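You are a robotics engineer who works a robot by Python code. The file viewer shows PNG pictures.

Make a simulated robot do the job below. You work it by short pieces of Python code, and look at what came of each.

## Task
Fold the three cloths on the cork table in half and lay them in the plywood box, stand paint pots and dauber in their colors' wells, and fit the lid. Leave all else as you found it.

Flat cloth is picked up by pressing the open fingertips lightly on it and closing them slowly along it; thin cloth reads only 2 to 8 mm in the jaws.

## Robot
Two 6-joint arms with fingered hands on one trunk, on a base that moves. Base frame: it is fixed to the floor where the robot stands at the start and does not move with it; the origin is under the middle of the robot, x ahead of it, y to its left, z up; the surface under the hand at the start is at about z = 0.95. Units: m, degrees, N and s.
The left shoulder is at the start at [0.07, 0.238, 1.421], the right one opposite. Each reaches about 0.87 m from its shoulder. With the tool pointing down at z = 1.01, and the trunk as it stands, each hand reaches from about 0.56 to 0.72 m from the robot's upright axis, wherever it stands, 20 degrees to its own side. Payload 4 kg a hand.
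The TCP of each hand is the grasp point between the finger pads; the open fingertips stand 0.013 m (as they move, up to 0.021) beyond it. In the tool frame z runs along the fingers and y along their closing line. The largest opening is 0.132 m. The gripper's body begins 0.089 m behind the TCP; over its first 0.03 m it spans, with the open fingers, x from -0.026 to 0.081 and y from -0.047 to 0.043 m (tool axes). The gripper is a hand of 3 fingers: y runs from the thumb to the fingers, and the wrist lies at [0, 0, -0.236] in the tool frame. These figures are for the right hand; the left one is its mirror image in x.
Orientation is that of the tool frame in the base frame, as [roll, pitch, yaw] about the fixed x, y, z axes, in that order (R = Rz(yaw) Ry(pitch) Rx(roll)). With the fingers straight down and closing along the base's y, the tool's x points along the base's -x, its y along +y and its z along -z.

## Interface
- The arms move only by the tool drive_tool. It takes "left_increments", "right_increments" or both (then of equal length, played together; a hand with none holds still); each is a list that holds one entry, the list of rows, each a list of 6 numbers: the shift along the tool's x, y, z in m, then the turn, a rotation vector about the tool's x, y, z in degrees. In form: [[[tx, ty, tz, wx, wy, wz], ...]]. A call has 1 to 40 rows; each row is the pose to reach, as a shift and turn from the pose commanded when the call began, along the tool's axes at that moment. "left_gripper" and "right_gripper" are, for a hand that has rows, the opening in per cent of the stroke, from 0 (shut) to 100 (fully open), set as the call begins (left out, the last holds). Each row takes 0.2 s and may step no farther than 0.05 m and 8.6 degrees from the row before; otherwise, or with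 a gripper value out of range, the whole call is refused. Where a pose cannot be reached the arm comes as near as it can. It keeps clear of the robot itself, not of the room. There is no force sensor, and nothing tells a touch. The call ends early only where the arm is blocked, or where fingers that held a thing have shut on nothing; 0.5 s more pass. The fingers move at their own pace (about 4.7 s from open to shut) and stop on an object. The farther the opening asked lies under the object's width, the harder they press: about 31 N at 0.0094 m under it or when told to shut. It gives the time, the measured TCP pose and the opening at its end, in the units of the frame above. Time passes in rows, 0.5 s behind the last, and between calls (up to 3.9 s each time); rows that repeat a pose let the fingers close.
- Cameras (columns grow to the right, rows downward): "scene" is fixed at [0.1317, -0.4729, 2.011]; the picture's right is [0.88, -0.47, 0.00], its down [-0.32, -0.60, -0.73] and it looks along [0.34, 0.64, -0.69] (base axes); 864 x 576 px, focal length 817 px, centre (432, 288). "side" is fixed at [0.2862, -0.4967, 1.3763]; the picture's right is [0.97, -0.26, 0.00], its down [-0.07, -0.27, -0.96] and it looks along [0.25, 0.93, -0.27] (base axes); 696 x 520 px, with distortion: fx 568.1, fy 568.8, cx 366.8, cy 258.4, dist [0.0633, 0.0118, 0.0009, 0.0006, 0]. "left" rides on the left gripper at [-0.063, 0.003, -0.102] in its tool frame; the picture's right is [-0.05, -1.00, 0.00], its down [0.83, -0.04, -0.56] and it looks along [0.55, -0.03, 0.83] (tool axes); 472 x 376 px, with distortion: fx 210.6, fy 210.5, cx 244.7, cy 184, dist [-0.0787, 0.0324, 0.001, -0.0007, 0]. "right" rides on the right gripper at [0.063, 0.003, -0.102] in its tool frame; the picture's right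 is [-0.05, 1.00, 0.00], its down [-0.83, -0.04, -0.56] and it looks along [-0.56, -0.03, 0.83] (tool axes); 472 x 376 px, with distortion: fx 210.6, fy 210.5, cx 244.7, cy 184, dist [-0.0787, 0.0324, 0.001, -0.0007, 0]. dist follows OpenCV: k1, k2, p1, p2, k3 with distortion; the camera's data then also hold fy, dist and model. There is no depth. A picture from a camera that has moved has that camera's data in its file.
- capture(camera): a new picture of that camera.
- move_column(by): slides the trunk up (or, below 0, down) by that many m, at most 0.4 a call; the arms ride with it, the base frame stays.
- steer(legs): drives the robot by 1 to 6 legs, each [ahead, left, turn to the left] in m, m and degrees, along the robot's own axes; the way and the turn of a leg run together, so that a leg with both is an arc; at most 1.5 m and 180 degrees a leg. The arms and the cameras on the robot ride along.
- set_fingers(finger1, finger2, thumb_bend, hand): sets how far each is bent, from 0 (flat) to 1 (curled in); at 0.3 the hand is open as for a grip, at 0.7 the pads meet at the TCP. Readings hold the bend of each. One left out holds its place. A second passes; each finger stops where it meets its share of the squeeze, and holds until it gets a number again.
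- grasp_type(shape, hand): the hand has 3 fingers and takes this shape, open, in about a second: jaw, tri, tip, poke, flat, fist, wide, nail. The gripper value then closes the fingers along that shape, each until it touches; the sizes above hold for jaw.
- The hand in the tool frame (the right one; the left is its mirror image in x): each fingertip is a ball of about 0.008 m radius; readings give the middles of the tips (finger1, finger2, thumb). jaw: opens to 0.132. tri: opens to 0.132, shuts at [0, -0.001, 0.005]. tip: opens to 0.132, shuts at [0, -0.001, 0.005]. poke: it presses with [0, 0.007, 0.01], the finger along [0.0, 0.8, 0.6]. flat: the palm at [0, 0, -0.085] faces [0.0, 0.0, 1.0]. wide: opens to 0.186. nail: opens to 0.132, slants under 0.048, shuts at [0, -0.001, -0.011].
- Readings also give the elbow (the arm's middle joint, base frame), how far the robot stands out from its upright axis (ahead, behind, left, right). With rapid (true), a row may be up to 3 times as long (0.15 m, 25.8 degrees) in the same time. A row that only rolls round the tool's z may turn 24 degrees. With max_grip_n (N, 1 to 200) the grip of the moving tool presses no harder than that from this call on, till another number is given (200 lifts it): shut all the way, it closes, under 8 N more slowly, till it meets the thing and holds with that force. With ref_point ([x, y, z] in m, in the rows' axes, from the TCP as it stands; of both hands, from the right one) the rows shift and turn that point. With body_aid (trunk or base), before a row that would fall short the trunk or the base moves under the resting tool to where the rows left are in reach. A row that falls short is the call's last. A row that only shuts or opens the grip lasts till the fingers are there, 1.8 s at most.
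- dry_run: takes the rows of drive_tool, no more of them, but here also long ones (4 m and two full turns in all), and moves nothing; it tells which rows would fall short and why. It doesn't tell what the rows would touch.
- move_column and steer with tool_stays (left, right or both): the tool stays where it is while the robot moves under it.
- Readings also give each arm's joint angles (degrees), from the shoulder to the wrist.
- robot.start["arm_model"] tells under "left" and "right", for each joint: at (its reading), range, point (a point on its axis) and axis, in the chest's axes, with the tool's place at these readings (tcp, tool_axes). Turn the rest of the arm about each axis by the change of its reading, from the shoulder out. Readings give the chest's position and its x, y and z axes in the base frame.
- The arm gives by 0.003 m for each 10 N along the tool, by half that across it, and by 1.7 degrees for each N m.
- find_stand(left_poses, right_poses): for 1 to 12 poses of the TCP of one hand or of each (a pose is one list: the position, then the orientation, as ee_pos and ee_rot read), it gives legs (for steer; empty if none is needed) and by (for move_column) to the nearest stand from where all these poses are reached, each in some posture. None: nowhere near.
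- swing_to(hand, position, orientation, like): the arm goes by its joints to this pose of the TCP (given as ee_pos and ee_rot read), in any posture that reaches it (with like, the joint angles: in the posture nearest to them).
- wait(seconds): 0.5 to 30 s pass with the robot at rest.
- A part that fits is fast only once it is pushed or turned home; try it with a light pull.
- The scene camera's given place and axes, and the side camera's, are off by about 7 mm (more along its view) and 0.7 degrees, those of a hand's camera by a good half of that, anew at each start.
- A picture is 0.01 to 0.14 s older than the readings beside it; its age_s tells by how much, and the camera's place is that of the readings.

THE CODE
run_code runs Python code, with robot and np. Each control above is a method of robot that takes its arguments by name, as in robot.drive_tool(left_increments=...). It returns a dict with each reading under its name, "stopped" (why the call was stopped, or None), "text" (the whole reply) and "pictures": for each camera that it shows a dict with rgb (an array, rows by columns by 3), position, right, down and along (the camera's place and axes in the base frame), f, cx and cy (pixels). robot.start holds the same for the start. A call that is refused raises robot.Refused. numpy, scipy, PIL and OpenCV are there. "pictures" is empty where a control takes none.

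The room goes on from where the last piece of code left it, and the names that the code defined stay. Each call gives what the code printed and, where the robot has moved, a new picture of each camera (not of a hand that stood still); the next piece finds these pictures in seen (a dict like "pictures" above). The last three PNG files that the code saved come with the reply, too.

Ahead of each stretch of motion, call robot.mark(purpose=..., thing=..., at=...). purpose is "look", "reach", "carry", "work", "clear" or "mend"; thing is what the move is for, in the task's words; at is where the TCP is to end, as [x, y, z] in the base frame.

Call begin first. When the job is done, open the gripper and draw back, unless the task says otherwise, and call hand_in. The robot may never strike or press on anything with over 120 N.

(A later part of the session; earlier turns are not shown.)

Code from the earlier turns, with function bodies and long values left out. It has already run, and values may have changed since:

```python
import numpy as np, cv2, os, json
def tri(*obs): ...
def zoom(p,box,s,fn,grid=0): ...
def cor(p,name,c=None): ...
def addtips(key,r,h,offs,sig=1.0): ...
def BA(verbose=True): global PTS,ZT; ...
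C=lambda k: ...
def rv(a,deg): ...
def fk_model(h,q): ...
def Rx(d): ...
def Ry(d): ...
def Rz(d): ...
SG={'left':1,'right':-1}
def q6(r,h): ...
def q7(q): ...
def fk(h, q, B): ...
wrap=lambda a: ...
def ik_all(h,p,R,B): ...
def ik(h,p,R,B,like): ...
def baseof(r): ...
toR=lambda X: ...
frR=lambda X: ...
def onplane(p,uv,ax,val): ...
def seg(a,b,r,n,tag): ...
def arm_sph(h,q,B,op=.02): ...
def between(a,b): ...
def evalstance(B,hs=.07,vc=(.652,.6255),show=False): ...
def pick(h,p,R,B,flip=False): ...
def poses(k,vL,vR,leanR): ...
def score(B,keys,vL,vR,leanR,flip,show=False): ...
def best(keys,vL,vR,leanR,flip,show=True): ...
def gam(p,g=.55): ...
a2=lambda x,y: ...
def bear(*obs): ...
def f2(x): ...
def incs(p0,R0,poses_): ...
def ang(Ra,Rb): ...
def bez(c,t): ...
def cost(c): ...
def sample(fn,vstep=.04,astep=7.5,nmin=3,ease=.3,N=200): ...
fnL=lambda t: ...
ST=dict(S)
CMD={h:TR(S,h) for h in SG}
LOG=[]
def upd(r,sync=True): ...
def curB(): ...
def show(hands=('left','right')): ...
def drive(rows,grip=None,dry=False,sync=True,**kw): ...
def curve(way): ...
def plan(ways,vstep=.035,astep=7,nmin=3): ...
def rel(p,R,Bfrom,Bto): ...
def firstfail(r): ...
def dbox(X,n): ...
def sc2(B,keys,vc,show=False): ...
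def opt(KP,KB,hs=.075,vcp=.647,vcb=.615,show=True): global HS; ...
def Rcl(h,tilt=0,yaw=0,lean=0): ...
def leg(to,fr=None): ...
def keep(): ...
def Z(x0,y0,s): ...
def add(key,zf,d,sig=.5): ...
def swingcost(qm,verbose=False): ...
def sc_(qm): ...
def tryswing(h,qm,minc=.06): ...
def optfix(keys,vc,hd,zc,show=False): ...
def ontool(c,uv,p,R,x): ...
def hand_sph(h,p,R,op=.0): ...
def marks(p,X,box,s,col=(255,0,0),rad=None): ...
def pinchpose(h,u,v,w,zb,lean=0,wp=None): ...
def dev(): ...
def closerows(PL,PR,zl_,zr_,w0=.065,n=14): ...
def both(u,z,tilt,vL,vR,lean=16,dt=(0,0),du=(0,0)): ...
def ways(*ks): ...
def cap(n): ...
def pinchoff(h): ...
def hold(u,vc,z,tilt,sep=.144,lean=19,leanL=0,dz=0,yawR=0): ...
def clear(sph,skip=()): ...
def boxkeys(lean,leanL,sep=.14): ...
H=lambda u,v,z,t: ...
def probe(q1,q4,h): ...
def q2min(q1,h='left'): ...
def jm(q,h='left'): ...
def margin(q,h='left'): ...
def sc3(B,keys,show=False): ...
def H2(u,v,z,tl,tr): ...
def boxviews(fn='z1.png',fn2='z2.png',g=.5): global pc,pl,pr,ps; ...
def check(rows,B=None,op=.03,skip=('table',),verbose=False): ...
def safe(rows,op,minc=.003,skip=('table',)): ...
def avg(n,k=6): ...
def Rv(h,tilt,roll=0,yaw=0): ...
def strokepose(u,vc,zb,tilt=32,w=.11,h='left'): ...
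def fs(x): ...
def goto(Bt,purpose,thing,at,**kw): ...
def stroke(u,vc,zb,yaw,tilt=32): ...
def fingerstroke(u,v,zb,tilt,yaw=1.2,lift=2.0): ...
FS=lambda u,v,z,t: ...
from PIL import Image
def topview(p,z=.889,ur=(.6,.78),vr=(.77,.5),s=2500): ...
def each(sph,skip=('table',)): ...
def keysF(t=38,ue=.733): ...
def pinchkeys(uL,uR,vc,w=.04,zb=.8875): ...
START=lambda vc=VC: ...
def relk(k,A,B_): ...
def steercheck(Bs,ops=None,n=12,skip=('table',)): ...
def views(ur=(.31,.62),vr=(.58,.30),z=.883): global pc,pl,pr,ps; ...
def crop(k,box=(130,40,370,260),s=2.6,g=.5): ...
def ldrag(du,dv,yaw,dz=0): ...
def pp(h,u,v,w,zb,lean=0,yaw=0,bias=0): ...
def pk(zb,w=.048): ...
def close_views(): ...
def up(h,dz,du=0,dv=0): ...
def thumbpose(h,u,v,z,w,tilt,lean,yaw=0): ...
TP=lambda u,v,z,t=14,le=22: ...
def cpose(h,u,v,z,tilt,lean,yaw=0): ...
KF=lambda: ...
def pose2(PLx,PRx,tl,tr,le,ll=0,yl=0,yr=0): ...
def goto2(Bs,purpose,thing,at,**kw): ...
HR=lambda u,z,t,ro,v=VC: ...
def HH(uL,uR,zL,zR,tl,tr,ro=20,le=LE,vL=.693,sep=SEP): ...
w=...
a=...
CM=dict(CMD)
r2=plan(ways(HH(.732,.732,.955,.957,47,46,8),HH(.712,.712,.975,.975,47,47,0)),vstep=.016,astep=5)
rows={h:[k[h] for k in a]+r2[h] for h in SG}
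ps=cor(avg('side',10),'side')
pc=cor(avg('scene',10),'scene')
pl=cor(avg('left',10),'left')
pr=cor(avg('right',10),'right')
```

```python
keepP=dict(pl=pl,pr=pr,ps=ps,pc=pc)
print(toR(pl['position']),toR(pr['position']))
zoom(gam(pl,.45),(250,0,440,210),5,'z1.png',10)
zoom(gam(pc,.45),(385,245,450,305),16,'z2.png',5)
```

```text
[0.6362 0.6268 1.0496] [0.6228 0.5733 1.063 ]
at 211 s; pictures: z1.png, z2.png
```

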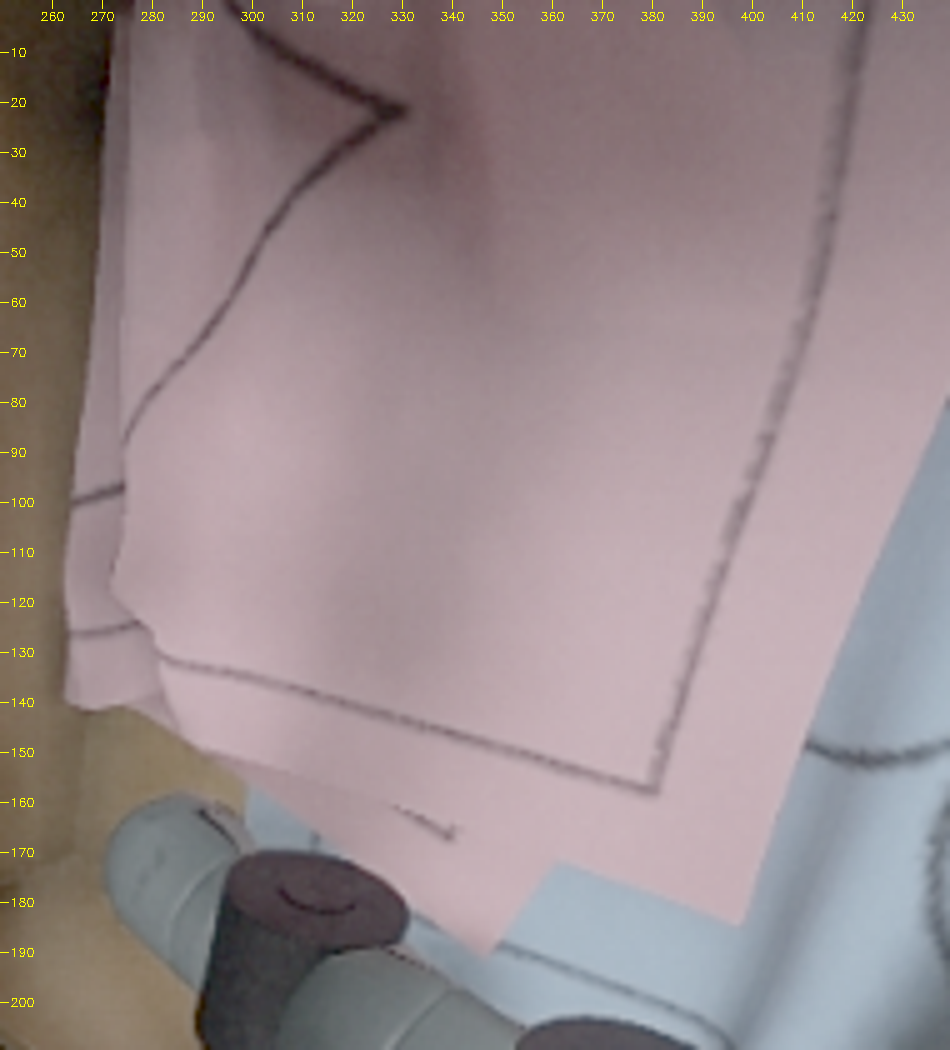

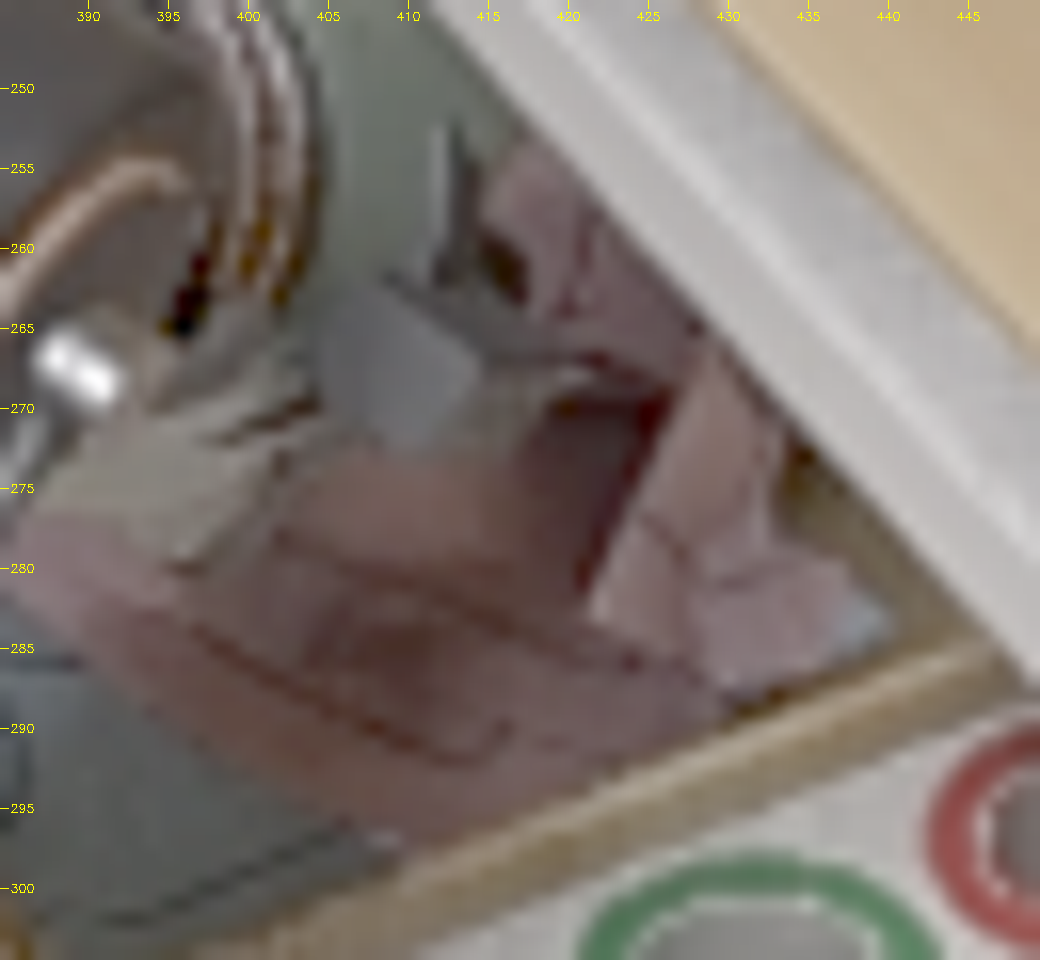

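```python
import inspect
show()
```

```text
t 210.9 stopped None base [-0.0775, 0.4338, 17.0] chest [-0.0702  0.4347 16.697   1.2397]
  left room [0.7063 0.6936 0.9778] z-axis [ 0.729  0.047 -0.683] y-axis [ 0.684 -0.002  0.73 ] open 0.0252 q [ 50.3 -16.3  57.9  -9.7 -62.   -4.2] tips [[-0.0114, 0.0213, 0.005], [0.0121, 0.0205, 0.0052], [-0.0002, -0.0214, 0.0039]]
  right room [0.7083 0.564  0.9794] z-axis [ 0.648  0.454 -0.611] y-axis [0.685 0.003 0.729] open 0.0242 q [ 40.6 -14.   73.2   2.7 -63.6   6.3] tips [[0.012, 0.0196, 0.0049], [-0.012, 0.0207, 0.0047], [0.0006, -0.0213, 0.0037]]
at 211 s; pictures: none, as the robot has not moved
```

```python
import dis, types
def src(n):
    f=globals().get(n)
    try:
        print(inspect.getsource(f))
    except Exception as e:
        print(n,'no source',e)
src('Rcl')
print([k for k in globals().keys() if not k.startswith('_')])
boxviews()
```

```text
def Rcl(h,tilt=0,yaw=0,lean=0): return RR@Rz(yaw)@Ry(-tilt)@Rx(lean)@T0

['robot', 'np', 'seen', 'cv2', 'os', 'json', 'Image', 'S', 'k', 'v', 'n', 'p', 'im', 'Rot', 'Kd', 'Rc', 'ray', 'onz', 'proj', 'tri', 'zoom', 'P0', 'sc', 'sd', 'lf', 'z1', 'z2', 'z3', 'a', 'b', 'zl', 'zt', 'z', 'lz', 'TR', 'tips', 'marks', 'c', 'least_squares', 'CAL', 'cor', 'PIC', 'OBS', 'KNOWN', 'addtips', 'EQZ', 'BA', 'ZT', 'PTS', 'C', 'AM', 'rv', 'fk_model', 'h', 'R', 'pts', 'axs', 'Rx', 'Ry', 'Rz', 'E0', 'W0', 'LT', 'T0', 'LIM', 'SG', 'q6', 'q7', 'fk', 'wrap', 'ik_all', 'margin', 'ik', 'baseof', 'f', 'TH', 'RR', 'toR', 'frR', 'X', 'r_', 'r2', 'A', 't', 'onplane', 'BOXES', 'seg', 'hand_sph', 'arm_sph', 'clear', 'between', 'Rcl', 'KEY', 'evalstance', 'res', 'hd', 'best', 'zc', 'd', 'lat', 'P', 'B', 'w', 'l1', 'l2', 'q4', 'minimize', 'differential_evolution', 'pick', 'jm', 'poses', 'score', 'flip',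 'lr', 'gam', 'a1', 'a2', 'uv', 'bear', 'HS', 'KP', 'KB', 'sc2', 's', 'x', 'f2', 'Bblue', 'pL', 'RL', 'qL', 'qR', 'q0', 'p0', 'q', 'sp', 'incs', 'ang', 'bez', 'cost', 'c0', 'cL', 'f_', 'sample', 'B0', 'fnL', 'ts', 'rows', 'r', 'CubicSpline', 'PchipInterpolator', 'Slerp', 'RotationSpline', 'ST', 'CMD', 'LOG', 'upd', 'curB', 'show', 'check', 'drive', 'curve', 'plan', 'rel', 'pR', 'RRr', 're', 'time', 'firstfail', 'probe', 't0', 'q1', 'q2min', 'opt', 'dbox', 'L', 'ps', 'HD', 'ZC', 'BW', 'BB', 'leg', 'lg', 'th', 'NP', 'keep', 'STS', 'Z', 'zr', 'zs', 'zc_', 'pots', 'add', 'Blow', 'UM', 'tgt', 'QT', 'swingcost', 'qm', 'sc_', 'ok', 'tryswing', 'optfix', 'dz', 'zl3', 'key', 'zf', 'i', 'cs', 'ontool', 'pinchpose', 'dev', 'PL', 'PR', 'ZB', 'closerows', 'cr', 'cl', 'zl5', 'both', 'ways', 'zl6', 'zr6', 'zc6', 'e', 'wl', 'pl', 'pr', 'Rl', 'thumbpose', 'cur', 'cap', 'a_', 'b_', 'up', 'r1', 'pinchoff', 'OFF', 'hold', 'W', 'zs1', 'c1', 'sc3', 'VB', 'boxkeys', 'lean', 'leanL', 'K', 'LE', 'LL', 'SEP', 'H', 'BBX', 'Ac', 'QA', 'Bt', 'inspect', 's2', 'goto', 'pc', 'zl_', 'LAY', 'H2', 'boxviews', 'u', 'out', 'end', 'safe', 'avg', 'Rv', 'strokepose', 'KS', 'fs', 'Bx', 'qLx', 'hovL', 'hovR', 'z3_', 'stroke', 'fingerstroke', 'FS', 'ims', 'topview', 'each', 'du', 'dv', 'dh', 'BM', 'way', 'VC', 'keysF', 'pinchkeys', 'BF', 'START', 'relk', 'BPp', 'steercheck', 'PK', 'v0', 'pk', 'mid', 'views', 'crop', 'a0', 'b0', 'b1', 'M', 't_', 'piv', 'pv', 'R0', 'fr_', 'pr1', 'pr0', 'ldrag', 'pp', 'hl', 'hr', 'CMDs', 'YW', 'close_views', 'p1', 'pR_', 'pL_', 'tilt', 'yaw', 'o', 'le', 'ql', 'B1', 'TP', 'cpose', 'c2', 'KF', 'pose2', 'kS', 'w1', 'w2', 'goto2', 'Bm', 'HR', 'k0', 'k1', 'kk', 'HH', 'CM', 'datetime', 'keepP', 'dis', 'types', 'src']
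at 211 s; pictures: z1.png, z2.png
```

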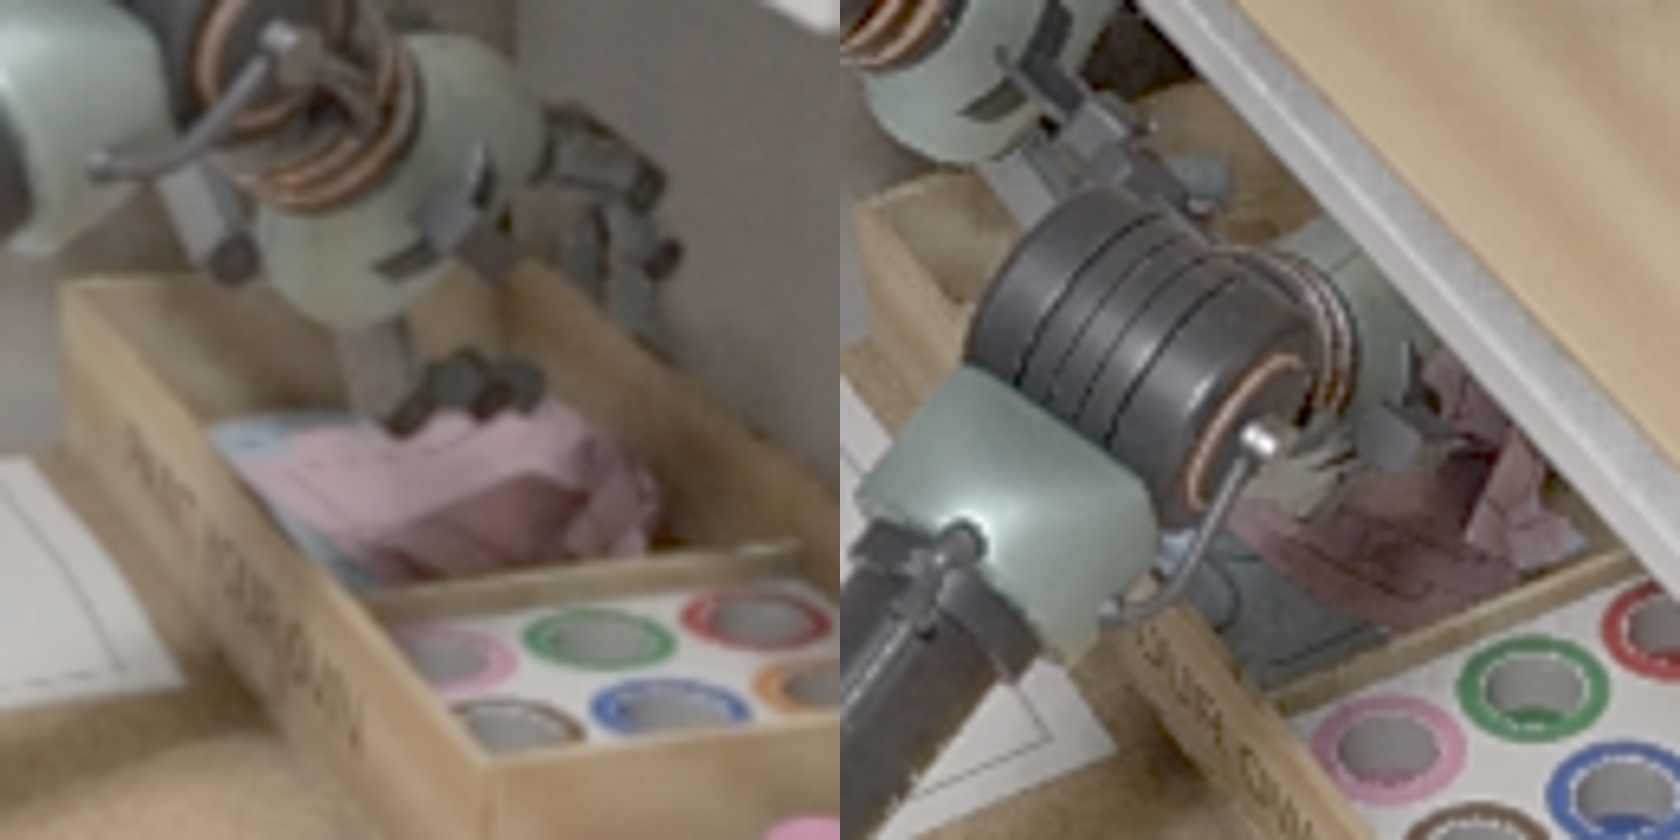

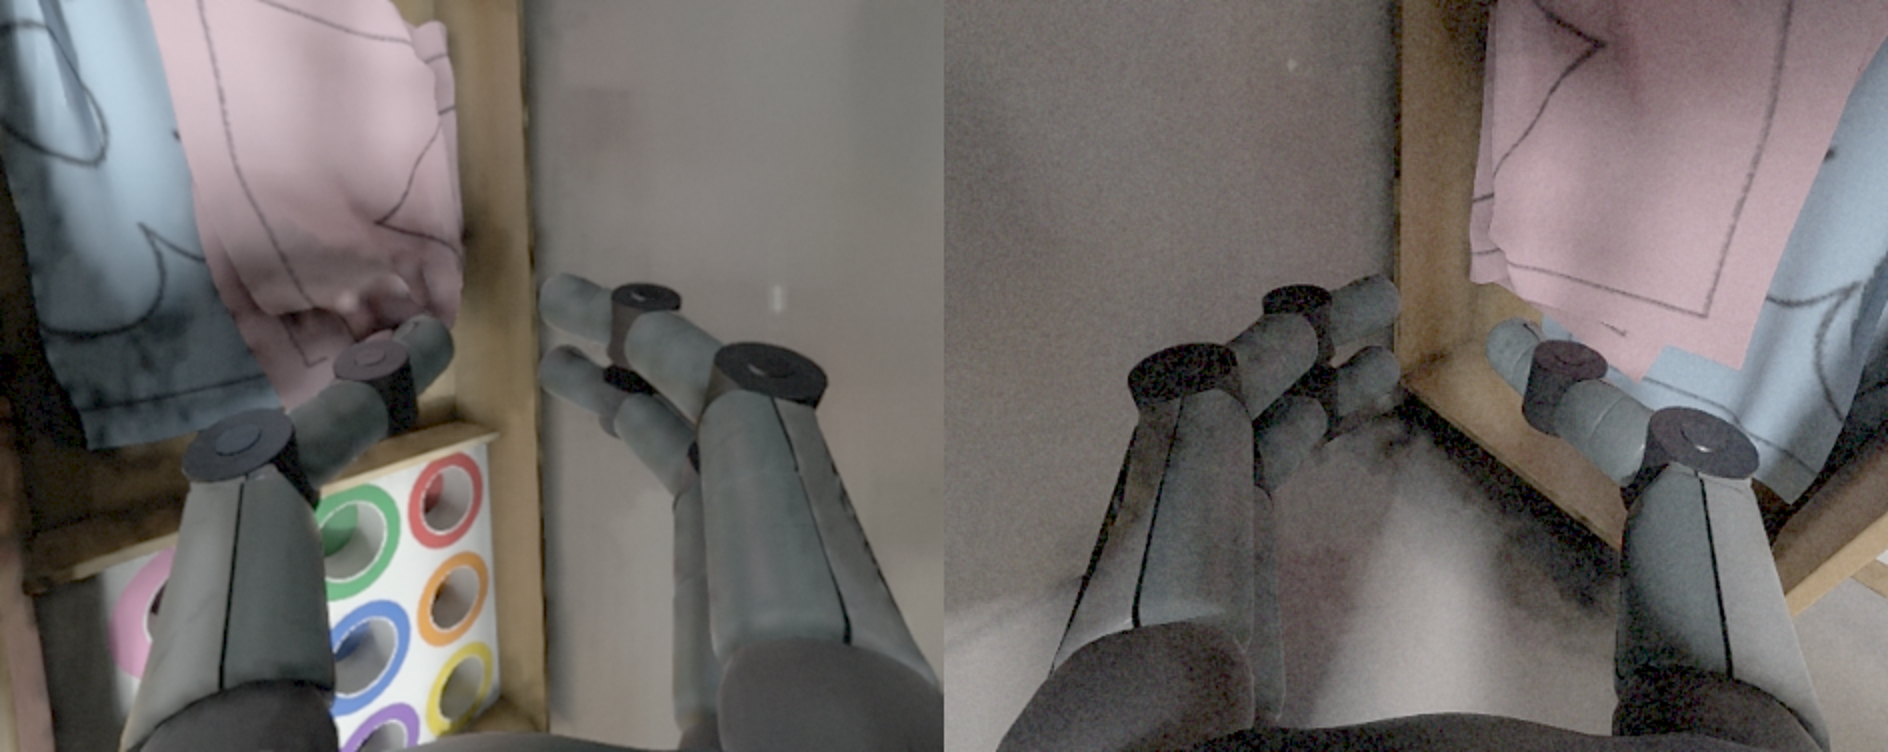

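```python
print(type(keepP), keepP.keys() if hasattr(keepP,'keys') else len(keepP))
pl=cor(avg('left',8),'left'); pr=cor(avg('right',8),'right'); ps=cor(avg('side',8),'side'); pc=cor(avg('scene',8),'scene')
Image.fromarray(np.hstack([cv2.resize(pc['rgb'],(1080,720)),cv2.resize(ps['rgb'],(964,720))])).save('z1.png')
zoom(gam(pl,.5),(200,0,472,260),4,'z2.png',20)
zoom(gam(pr,.6),(20,0,292,260),4,'z3.png',20)
print(toR(pl['position']),toR(pr['position']))
```

```text
<class 'dict'> dict_keys(['pl', 'pr', 'ps', 'pc'])
[0.6362 0.6268 1.0496] [0.6228 0.5733 1.063 ]
at 211 s; pictures: z2.png, z3.png
```

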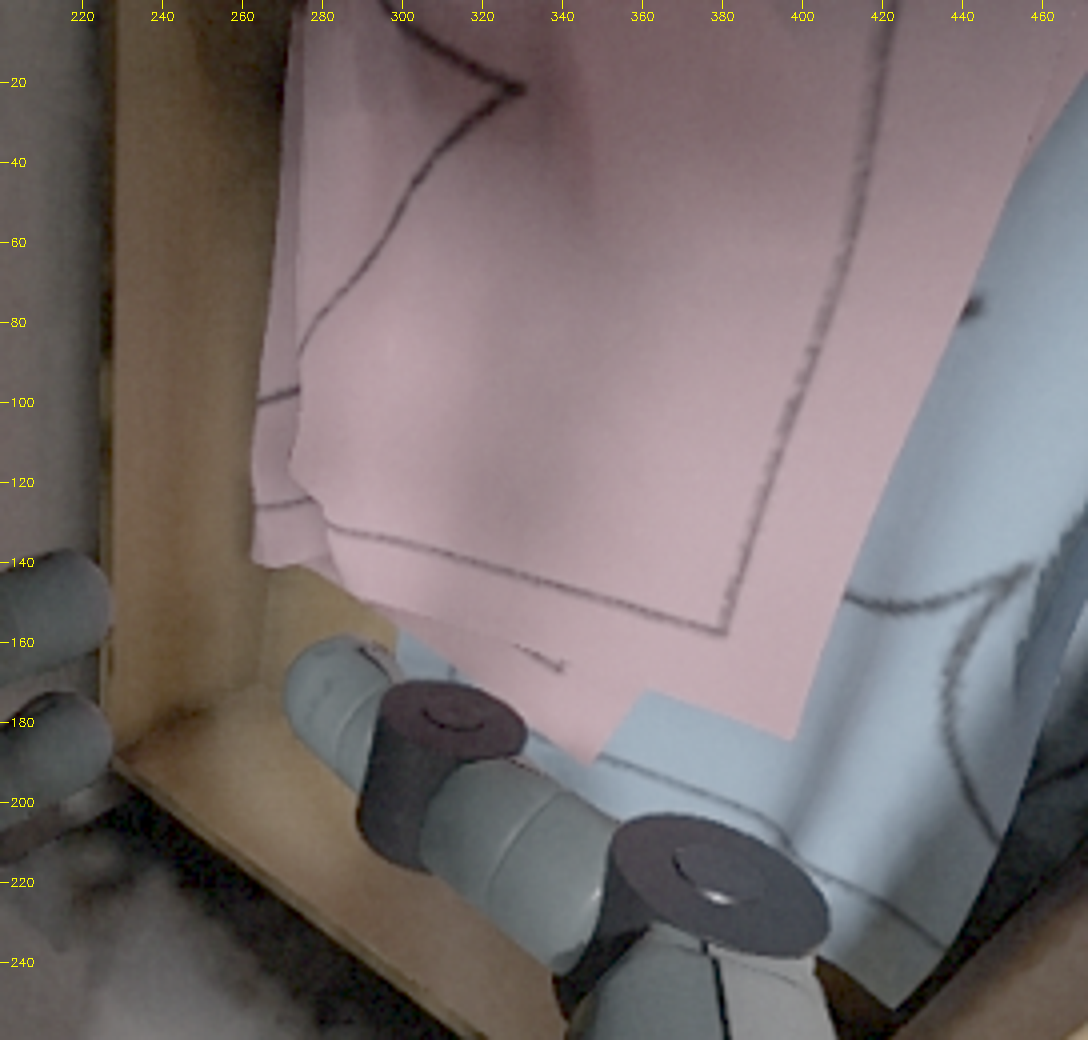

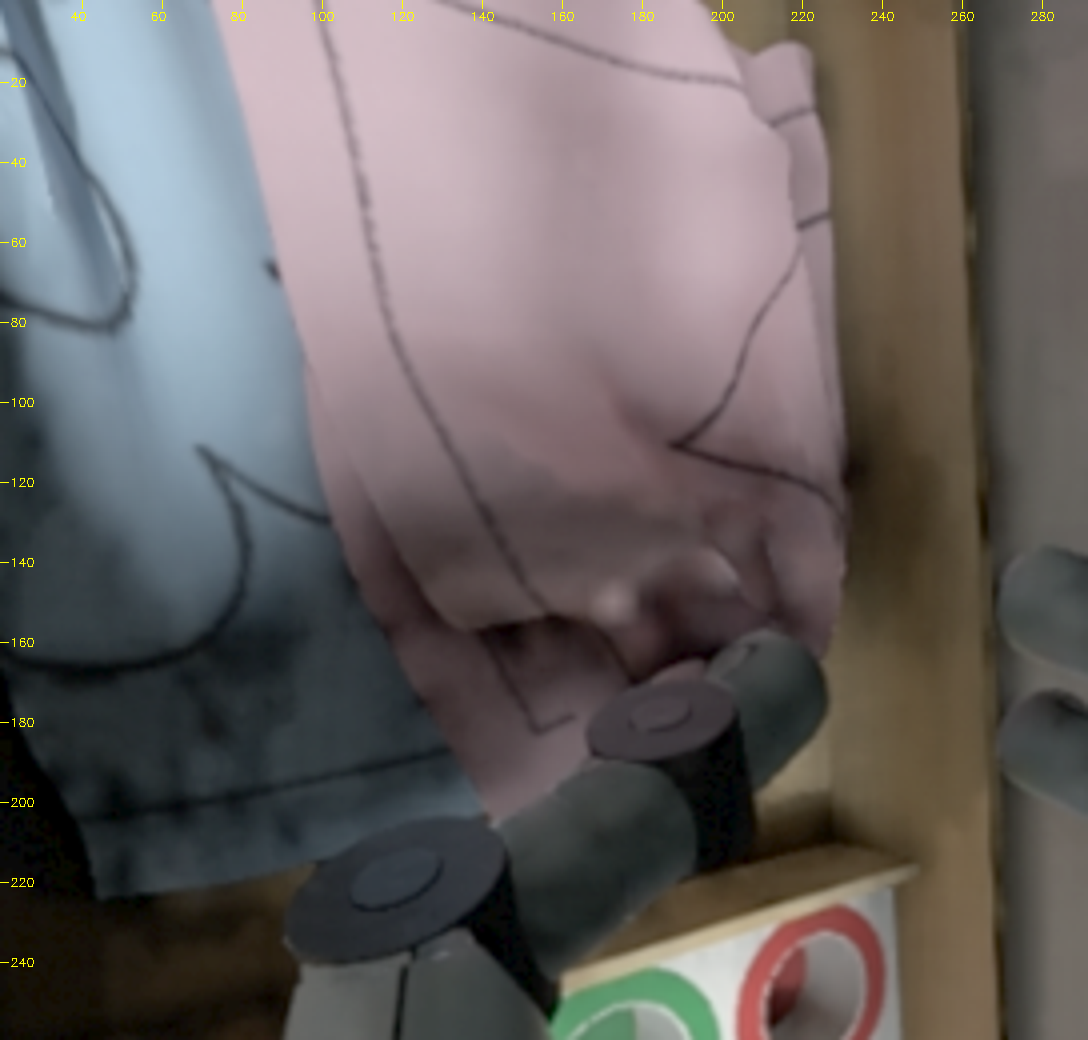

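```python
F={'border@upper crest':((280.5,130.5),(205,21)),'star@upper crest':((274,88),(219,63)),'lower border far':((263.5,126),(223,26.5)),'lower border near':((276,124),(212,30)),
   'lower star far':((264,100),(227,53)),'lower star near':((274,96.5),(219,56)),'star tip':((330,21.5),(188,111)),'dot blue':((443,76),(87,67)),'lower loop left end':((264,141),(219,10.5))}
for k,(a,b) in F.items():
    X,e=tri((pl,np.array(a)-.5),(pr,np.array(b)-.5)); print(k,toR(X).round(4),e)
Image.fromarray(np.hstack([cv2.resize(gam(ps,.5)['rgb'][285:345,355:445],(900,600),interpolation=cv2.INTER_CUBIC),cv2.resize(gam(pc,.5)['rgb'][245:315,385:455],(600,600),interpolation=cv2.INTER_CUBIC)])).save('z1.png')
Image.fromarray(np.hstack([cv2.resize(pc['rgb'],(864,576)),cv2.resize(ps['rgb'],(771,576))])).save('z2.png')
Image.fromarray(np.hstack([topview(gam(pl,.5),z=.905,s=3000),topview(gam(pr,.55),z=.905,s=3000)])).save('z3.png')
```

```text
border@upper crest [0.7369 0.6931 0.9097] [array([1. , 0.2]), array([1. , 0.1])]
star@upper crest [0.7501 0.6615 0.9092] [array([1. , 0.1]), array([ 0.9, -0. ])]
lower border far [0.7544 0.6941 0.9122] [array([0.7, 0.1]), array([ 0.7, -0. ])]
lower border near [0.7466 0.6913 0.9053] [array([0.4, 0.1]), array([0.4, 0. ])]
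lower star far [0.7592 0.6729 0.9099] [array([0.5, 0. ]), array([ 0.5, -0. ])]
lower star near [0.7507 0.6684 0.908 ] [array([0.2, 0. ]), array([0.2, 0. ])]
star tip [0.7193 0.6163 0.9009] [array([0.3, 0.1]), array([0.3, 0. ])]
dot blue [0.6509 0.6371 0.8971] [array([1.8, 0.6]), array([1.6, 0.5])]
lower loop left end [0.7533 0.7089 0.9098] [array([1.2, 0.1]), array([ 1.2, -0. ])]
at 211 s; pictures: z1.png, z2.png, z3.png
```

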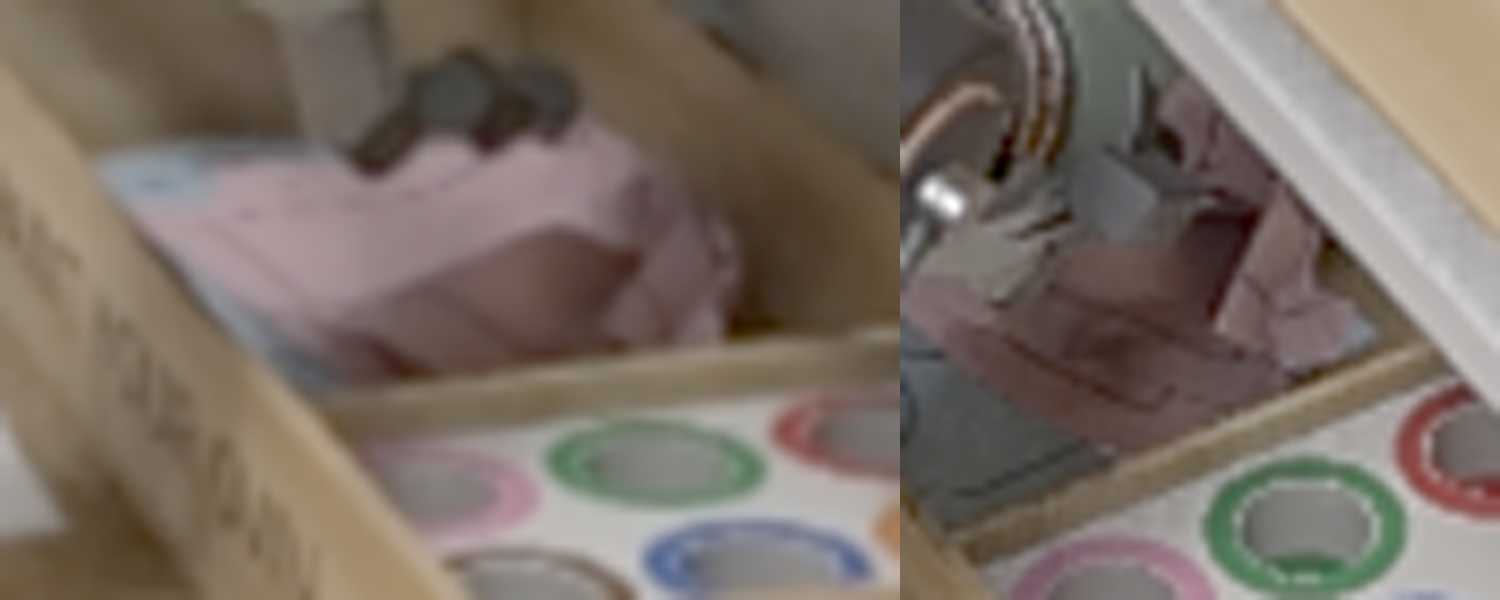

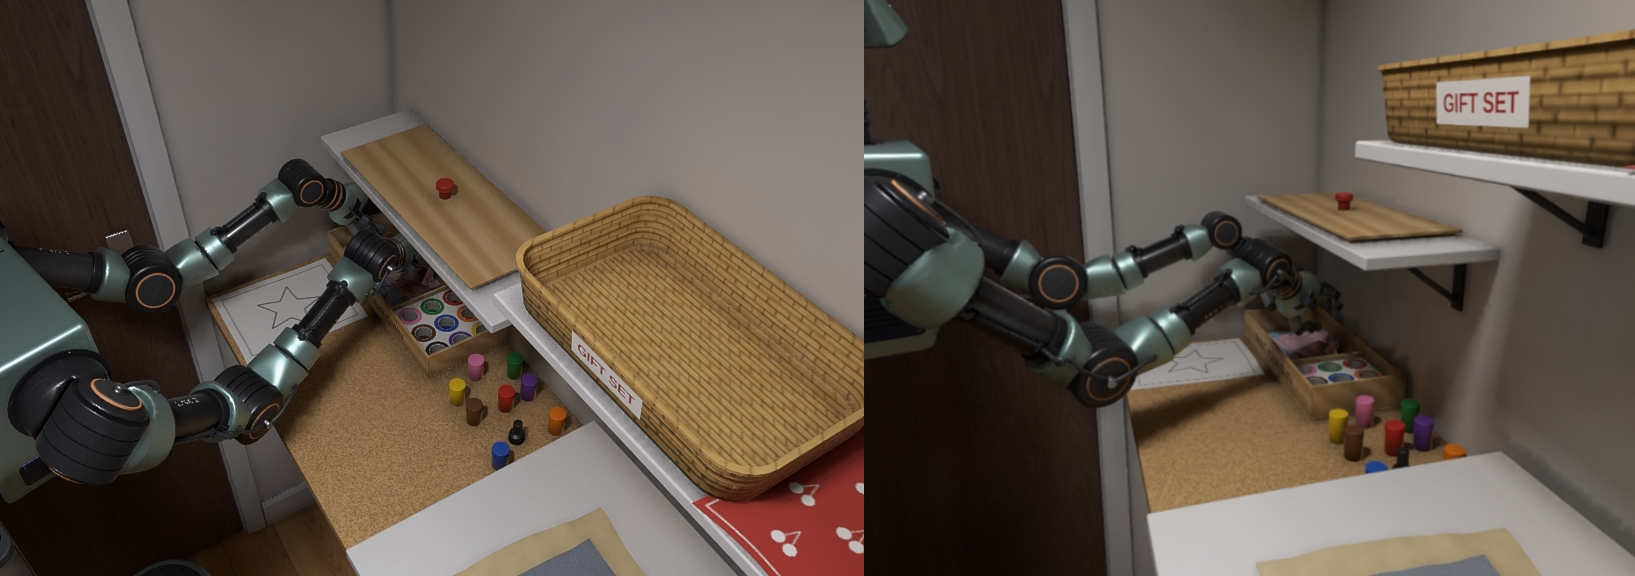

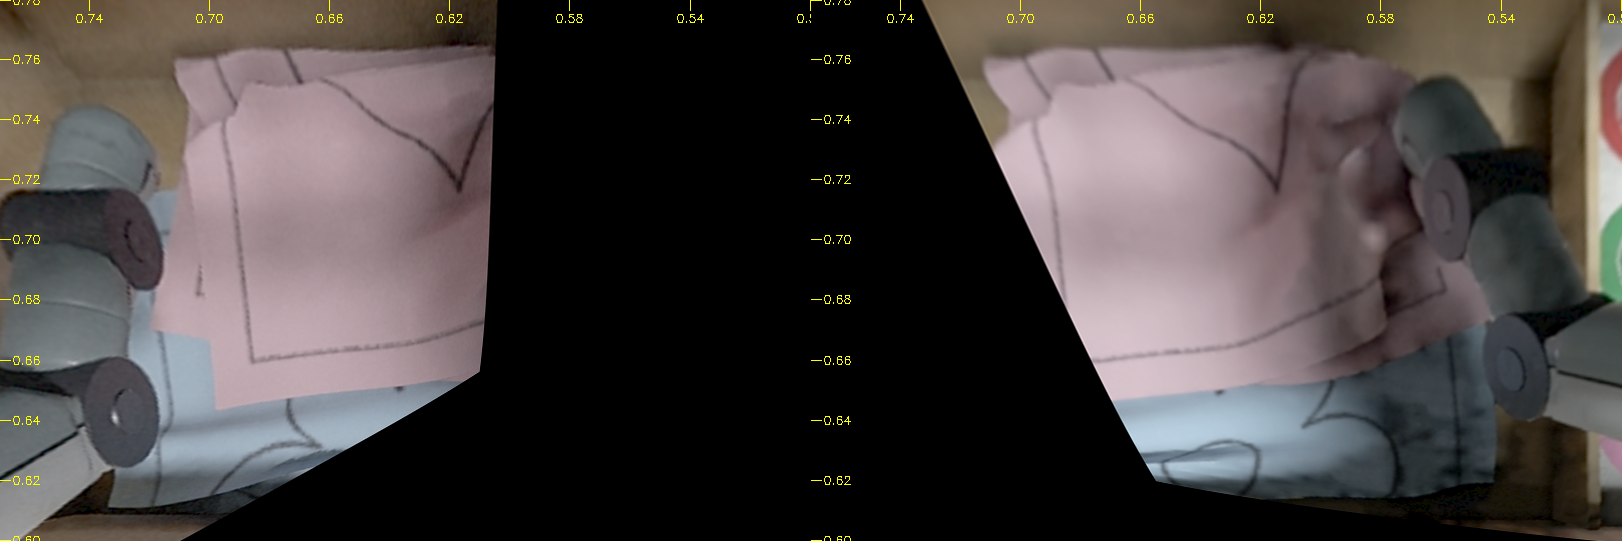

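```python
print(len(LOG)); print([k for k in ST if k not in('pictures',)])
for i,r in enumerate(LOG):
    try:
        t=np.array(r['left_fingertips']); s_=np.array(r['right_fingertips'])
        print(i,r['time'],'L',toR(r['left_ee_pos']).round(3),r['left_opening'],t[:,1].round(3),'R',toR(r['right_ee_pos']).round(3),r['right_opening'],s_[:,1].round(3),s_[:,0].round(3))
    except Exception as e: print(i,e)
print(LOG[-1]['text'][:1800])
```

```text
.0647 [ 0.04   0.04  -0.042] R [0.461 0.146 0.897] 0.0642 [ 0.04   0.04  -0.041] [ 0.012 -0.012  0.   ]
5 21.5 L [0.464 0.297 0.895] 0.0224 [ 0.006  0.004 -0.033] R [0.465 0.146 0.9  ] 0.0289 [ 0.002  0.014 -0.043] [ 0.012 -0.011  0.   ]
6 25.2 L [0.474 0.298 0.949] 0.0 [ 0.004  0.004 -0.008] R [0.478 0.146 0.949] 0.0086 [-0.01  -0.01  -0.021] [ 0.012 -0.012 -0.   ]
7 30.2 L [0.458 0.281 0.895] 0.0619 [ 0.04   0.04  -0.039] R [0.474 0.147 0.925] 0.0086 [-0.01  -0.01  -0.021] [ 0.012 -0.012 -0.   ]
8 33.5 L [0.458 0.281 0.894] 0.116 [ 0.068  0.067 -0.069] R [0.474 0.147 0.925] 0.0086 [-0.01  -0.01  -0.021] [ 0.012 -0.012 -0.   ]
9 35.7 L [0.429 0.274 0.896] 0.1199 [ 0.069  0.068 -0.069] R [0.474 0.144 0.925] 0.0086 [-0.01  -0.01  -0.021] [ 0.012 -0.012 -0.   ]
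10 39.9 L [0.454 0.277 0.895] 0.04 [ 0.028  0.028 -0.029] R [0.474 0.144 0.925] 0.0086 [-0.01  -0.01  -0.021] [ 0.012 -0.012 -0.   ]
11 44.4 L [0.454 0.277 0.893] 0.0081 [-0.003 -0.003 -0.017] R [0.474 0.144 0.925] 0.0086 [-0.009 -0.01  -0.021] [ 0.012 -0.012 -0.   ]
12 47.6 L [0.544 0.286 1.042] 0.0075 [-0.003 -0.003 -0.017] R [0.548 0.145 1.043] 0.0088 [-0.01  -0.009 -0.02 ] [ 0.012 -0.012  0.001]
13 51.3 L [0.629 0.292 1.061] 0.0073 [-0.003 -0.003 -0.016] R [0.631 0.152 1.066] 0.0083 [-0.009 -0.01  -0.021] [ 0.011 -0.012 -0.   ]
14 57.0 L [0.7   0.712 1.062] 0.0073 [-0.003 -0.003 -0.016] R [0.701 0.571 1.066] 0.0083 [-0.009 -0.01  -0.021] [ 0.011 -0.012 -0.   ]
15 62.2 L [0.696 0.706 0.948] 0.007 [-0.003 -0.003 -0.016] R [0.7   0.566 0.951] 0.0083 [-0.009 -0.01  -0.021] [ 0.012 -0.012 -0.   ]
16 64.1 L [0.677 0.706 0.952] 0.007 [-0.004 -0.005 -0.016] R [0.681 0.566 0.943] 0.0091 [-0.009 -0.01  -0.021] [ 0.012 -0.012 -0.   ]
17 68.0 L [0.627 0.706 0.998] 0.0281 [ 0.02   0.022 -0.023] R [0.631 0.566 1.001] 0.0312 [ 0.023  0.023 -0.025] [ 0.011 -0.012  0.   ]
18 71.9 L [0.667 0.685 0.982] 0.1102 [ 0.063  0.062 -0.064] R [0.576 0.5   0.984] 0.0408 [ 0.028  0.028 -0.029] [ 0.012 -0.012 -0.   ]
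19 73.7 L [0.667 0.684 0.982] 0.1102 [ 0.063  0.062 -0.064] R [0.604 0.418 0.984] 0.0408 [ 0.028  0.028 -0.029] [ 0.012 -0.012 -0.   ]
20 76.5 L [0.706 0.64  0.905] 0.1102 [ 0.063  0.062 -0.065] R [0.604 0.418 0.984] 0.0408 [ 0.028  0.028 -0.029] [ 0.012 -0.012 -0.   ]
21 79.7 L [0.683 0.655 0.962] 0.1097 [ 0.063  0.062 -0.064] R [0.604 0.418 0.984] 0.0408 [ 0.028  0.028 -0.029] [ 0.012 -0.012 -0.   ]
22 81.6 L [0.708 0.64  0.904] 0.1097 [ 0.063  0.062 -0.064] R [0.604 0.418 0.985] 0.0408 [ 0.028  0.028 -0.029] [ 0.012 -0.012 -0.   ]
23 83.0 L [0.699 0.642 0.904] 0.1108 [ 0.063  0.063 -0.064] R [0.604 0.418 0.984] 0.0408 [ 0.028  0.028 -0.029] [ 0.012 -0.012 -0.   ]
24 85.2 L [0.669 0.646 0.904] 0.11 [ 0.063  0.063 -0.064] R [0.604 0.418 0.984] 0.0408 [ 0.028  0.028 -0.029] [ 0.012 -0.012 -0.   ]
25 89.3 L [0.705 0.662 0.905] 0.1105 [ 0.063  0.064 -0.064] R [0.604 0.418 0.984] 0.0408 [ 0.028  0.028 -0.029] [ 0.012 -0.012 -0.   ]
26 93.0 L [0.686 0.645 0.905] 0.1108 [ 0.063  0.064 -0.064] R [0.604 0.418 0.984] 0.0408 [ 0.028  0.028 -0.029] [ 0.012 -0.012 -0.   ]
27 94.3 L [0.678 0.645 0.916] 0.1097 [ 0.063  0.062 -0.064] R [0.585 0.405 0.99 ] 0.0408 [ 0.028  0.028 -0.029] [ 0.012 -0.012 -0.   ]
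28 95.9 L [0.732 0.637 0.916] 0.1097 [ 0.063  0.063 -0.064] R [0.638 0.396 0.99 ] 0.0408 [ 0.028  0.028 -0.029] [ 0.012 -0.012 -0.   ]
29 97.7 L [0.71  0.635 0.905] 0.111 [ 0.063  0.065 -0.064] R [0.638 0.396 0.99 ] 0.0408 [ 0.028  0.028 -0.029] [ 0.012 -0.012 -0.   ]
30 99.6 L [0.696 0.665 0.977] 0.1102 [ 0.063  0.063 -0.064] R [0.638 0.396 0.99 ] 0.0408 [ 0.028  0.028 -0.029] [ 0.012 -0.012 -0.   ]
31 102.0 L [0.511 0.535 0.977] 0.1102 [ 0.063  0.063 -0.064] R [0.46  0.265 0.989] 0.0408 [ 0.028  0.028 -0.029] [ 0.012 -0.012 -0.   ]
32 105.5 L [0.463 0.505 0.894] 0.0406 [ 0.028  0.027 -0.028] R [0.46  0.36  0.897] 0.0411 [ 0.028  0.028 -0.029] [ 0.012 -0.012 -0.   ]
33 108.8 L [0.463 0.505 0.893] 0.0 [-0.008 -0.008  0.007] R [0.461 0.361 0.898] 0.0 [ 0.002  0.002 -0.006] [ 0.012 -0.012 -0.   ]
34 120.7 L [0.464 0.505 0.894] 0.0556 [ 0.036  0.036 -0.036] R [0.461 0.359 0.897] 0.0549 [ 0.036  0.036 -0.037] [ 0.012 -0.012  0.   ]
35 123.0 L [0.404 0.492 0.895] 0.0538 [ 0.036  0.035 -0.035] R [0.457 0.325 0.909] 0.0554 [ 0.036  0.036 -0.037] [ 0.012 -0.012  0.   ]
36 126.6 L [0.463 0.511 0.905] 0.0551 [ 0.036  0.035 -0.037] R [0.453 0.364 0.907] 0.0554 [ 0.036  0.036 -0.037] [ 0.012 -0.012  0.   ]
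37 127.8 L [0.459 0.511 0.895] 0.0476 [ 0.032  0.031 -0.032] R [0.445 0.363 0.897] 0.0478 [ 0.032  0.032 -0.032] [ 0.013 -0.011  0.   ]
38 128.7 L [0.461 0.511 0.895] 0.0382 [ 0.018  0.015 -0.033] R [0.446 0.363 0.897] 0.0481 [ 0.032  0.032 -0.032] [ 0.013 -0.011  0.   ]
39 129.7 L [0.458 0.511 0.895] 0.0133 [ 0.015  0.014 -0.01 ] R [0.446 0.363 0.897] 0.0484 [ 0.032  0.032 -0.033] [ 0.013 -0.011  0.   ]
40 130.8 L [0.458 0.511 0.895] 0.0125 [ 0.015  0.014 -0.01 ] R [0.446 0.363 0.898] 0.0343 [ 0.014  0.007 -0.034] [ 0.012 -0.012  0.   ]
41 131.7 L [0.457 0.511 0.895] 0.0117 [ 0.015  0.014 -0.009] R [0.441 0.364 0.899] 0.0231 [ 0.014  0.006 -0.022] [ 0.012 -0.012  0.   ]
42 133.8 L [0.461 0.511 0.896] 0.0 [ 0.006  0.004 -0.004] R [0.445 0.362 0.895] 0.0 [-0.006 -0.009  0.009] [ 0.011 -0.012 -0.   ]
43 139.2 L [0.459 0.51  0.922] 0.0 [ 0.006  0.004 -0.004] R [0.45  0.363 0.921] 0.0 [-0.004 -0.004  0.006] [ 0.011 -0.012 -0.001]
44 143.9 L [0.456 0.491 0.958] 0.0 [ 0.006  0.004 -0.004] R [0.448 0.341 0.925] 0.0421 [ 0.028  0.028 -0.03 ] [ 0.012 -0.012  0.   ]
45 147.6 L [0.458 0.493 0.957] 0.0 [ 0.006  0.004 -0.004] R [0.448 0.342 0.924] 0.0421 [ 0.028  0.028 -0.03 ] [ 0.012 -0.012  0.   ]
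46 150.9 L [0.458 0.492 0.957] 0.0 [ 0.006  0.004 -0.004] R [0.466 0.374 0.902] 0.0408 [ 0.028  0.026 -0.028] [ 0.012 -0.012  0.   ]
47 152.0 L [0.458 0.492 0.957] 0.0 [ 0.006  0.004 -0.004] R [0.466 0.374 0.903] 0.0125 [-0.007 -0.007 -0.029] [ 0.013 -0.012 -0.001]
48 154.4 L [0.457 0.492 0.957] 0.0 [ 0.006  0.004 -0.004] R [0.451 0.375 0.901] 0.0346 [ 0.019  0.019 -0.034] [ 0.012 -0.012  0.   ]
49 164.5 L [0.458 0.492 0.957] 0.0 [ 0.006  0.004 -0.004] R [0.453 0.376 0.899] 0.0 [ 0.004  0.006 -0.006] [ 0.012 -0.012 -0.   ]
50 168.4 L [0.531 0.556 0.997] 0.0 [ 0.006  0.004 -0.004] R [0.535 0.428 0.997] 0.0 [ 0.003  0.006 -0.006] [ 0.012 -0.012 -0.   ]
51 176.7 L [0.666 0.695 0.998] 0.0 [ 0.006  0.004 -0.004] R [0.669 0.566 0.998] 0.0 [ 0.003  0.006 -0.006] [ 0.011 -0.012 -0.   ]
52 189.3 L [0.649 0.693 1.006] 0.0 [ 0.006  0.004 -0.004] R [0.644 0.564 1.011] 0.0 [ 0.003  0.006 -0.006] [ 0.011 -0.012 -0.   ]
53 196.0 L [0.642 0.693 0.988] 0.0 [ 0.006  0.004 -0.004] R [0.625 0.565 0.989] 0.0 [ 0.003  0.006 -0.006] [ 0.011 -0.012 -0.   ]
54 203.7 L [0.724 0.692 0.918] 0.0 [ 0.006  0.004 -0.004] R [0.729 0.564 0.921] 0.0 [ 0.003  0.006 -0.006] [ 0.011 -0.012 -0.   ]
55 210.9 L [0.706 0.694 0.978] 0.0252 [ 0.021  0.02  -0.021] R [0.708 0.564 0.979] 0.0242 [ 0.02   0.021 -0.021] [ 0.012 -0.012  0.001]
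time: 210.9
left_ee_pos: [0.6766, 0.7226, 0.9778]
left_ee_rot: [133.1, -1.9, 94.3]
left_opening: 0.0252
left_shape: jaw
left_bend: [0.62, 0.62, 0.62]
left_fingertips: [[-0.0114, 0.0213, 0.005], [0.0121, 0.0205, 0.0052], [-0.0002, -0.0214, 0.0039]]
left_joint angles: [50.3, -16.3, 0.0, 57.9, -9.7, -62.0, -4.2]
left_elbow: [0.195, 0.668, 1.067]
right_ee_pos: [0.6841, 0.5932, 0.9794]
right_ee_rot: [130.0, -18.0, 112.9]
right_opening: 0.0242
right_shape: jaw
right_bend: [0.63, 0.63, 0.62]
right_fingertips: [[0.012, 0.0196, 0.0049], [-0.012, 0.0207, 0.0047], [0.0006, -0.0213, 0.0037]]
right_joint angles: [40.6, -14.0, 0.0, 73.2, 2.7, -63.6, 6.3]
right_elbow: [0.254, 0.365, 1.024]
left joints allow a turn about the tool's z of: [160.0, -170.0]
right joints allow a turn about the tool's z of: [160.0, -170.0]
trunk travel left (down, up): [-0.686, 0.254]
robot x, y, heading: [-0.0775, 0.4338, 17.0]
stands out: [0.84, 0.26, 0.31, 0.3]
chest position: [-0.0702, 0.4347, 1.2397]
chest axes: [[0.9578, 0.2873, -0.0037], [-0.2873, 0.9578, 0.0001], [0.0035, 0.001, 1.0]]
at 211 s; pictures: none, as the robot has not moved
```

```python
ps=cor(avg('side',16),'side'); pc=cor(avg('scene',16),'scene')
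def sharp(p,g=.5,a=1.2,s=1.0):
    im=gam(p,g)['rgb'].astype(np.float32); b=cv2.GaussianBlur(im,(0,0),s); q=dict(p); q['rgb']=np.clip(im+a*(im-b),0,255).astype(np.uint8); return q
zoom(sharp(ps),(375,290,440,330),18,'z1.png',5)
zoom(sharp(pc),(398,250,448,300),18,'z2.png',5)
for uv in [(413,307.8),(416,318.5),(428.5,308.5),(427,318.5),(420,302.8),(388,316.5)]:
    print(uv,[onplane(ps,np.array(uv)-.5,1,v).round(3) for v in(.54,.58,.62)])
for uv in [(421.8,282.9),(429.3,268.3),(438,281),(430.5,289)]:
    print(uv,[onplane(pc,np.array(uv)-.5,2,z).round(3) for z in(.895,.91,.925)])
for uv in [(173,150),(195,140),(137,156),(155,152),(230,130),(225,160)]:
    print(uv,[onplane(pr,np.array(uv)-.5,2,z).round(3) for z in(.895,.91,.925)])
```

```text
(413, 307.8) [array([0.693, 0.54 , 0.943]), array([0.71 , 0.58 , 0.927]), array([0.726, 0.62 , 0.91 ])]
(416, 318.5) [array([0.701, 0.54 , 0.918]), array([0.718, 0.58 , 0.901]), array([0.734, 0.62 , 0.883])]
(428.5, 308.5) [array([0.729, 0.54 , 0.938]), array([0.747, 0.58 , 0.921]), array([0.765, 0.62 , 0.904])]
(427, 318.5) [array([0.726, 0.54 , 0.915]), array([0.744, 0.58 , 0.898]), array([0.762, 0.62 , 0.88 ])]
(420, 302.8) [array([0.709, 0.54 , 0.953]), array([0.726, 0.58 , 0.937]), array([0.743, 0.62 , 0.921])]
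(388, 316.5) [array([0.637, 0.54 , 0.93 ]), array([0.652, 0.58 , 0.913]), array([0.666, 0.62 , 0.896])]
(421.8, 282.9) [array([0.715, 0.571, 0.895]), array([0.707, 0.557, 0.91 ]), array([0.699, 0.543, 0.925])]
(429.3, 268.3) [array([0.751, 0.601, 0.895]), array([0.742, 0.587, 0.91 ]), array([0.734, 0.573, 0.925])]
(438, 281) [array([0.746, 0.559, 0.895]), array([0.738, 0.545, 0.91 ]), array([0.729, 0.532, 0.925])]
(430.5, 289) [array([0.721, 0.547, 0.895]), array([0.713, 0.533, 0.91 ]), array([0.705, 0.519, 0.925])]
(173, 150) [array([0.706, 0.584, 0.895]), array([0.698, 0.583, 0.91 ]), array([0.691, 0.582, 0.925])]
(195, 140) [array([0.728, 0.593, 0.895]), array([0.718, 0.591, 0.91 ]), array([0.709, 0.589, 0.925])]
(137, 156) [array([0.676, 0.58 , 0.895]), array([0.671, 0.579, 0.91 ]), array([0.667, 0.579, 0.925])]
(155, 152) [array([0.69 , 0.582, 0.895]), array([0.684, 0.582, 0.91 ]), array([0.678, 0.581, 0.925])]
(230, 130) [array([0.77 , 0.604, 0.895]), array([0.757, 0.601, 0.91 ]), array([0.744, 0.599, 0.925])]
(225, 160) [array([0.761, 0.573, 0.895]), array([0.749, 0.573, 0.91 ]), array([0.737, 0.573, 0.925])]
at 211 s; pictures: z1.png, z2.png
```

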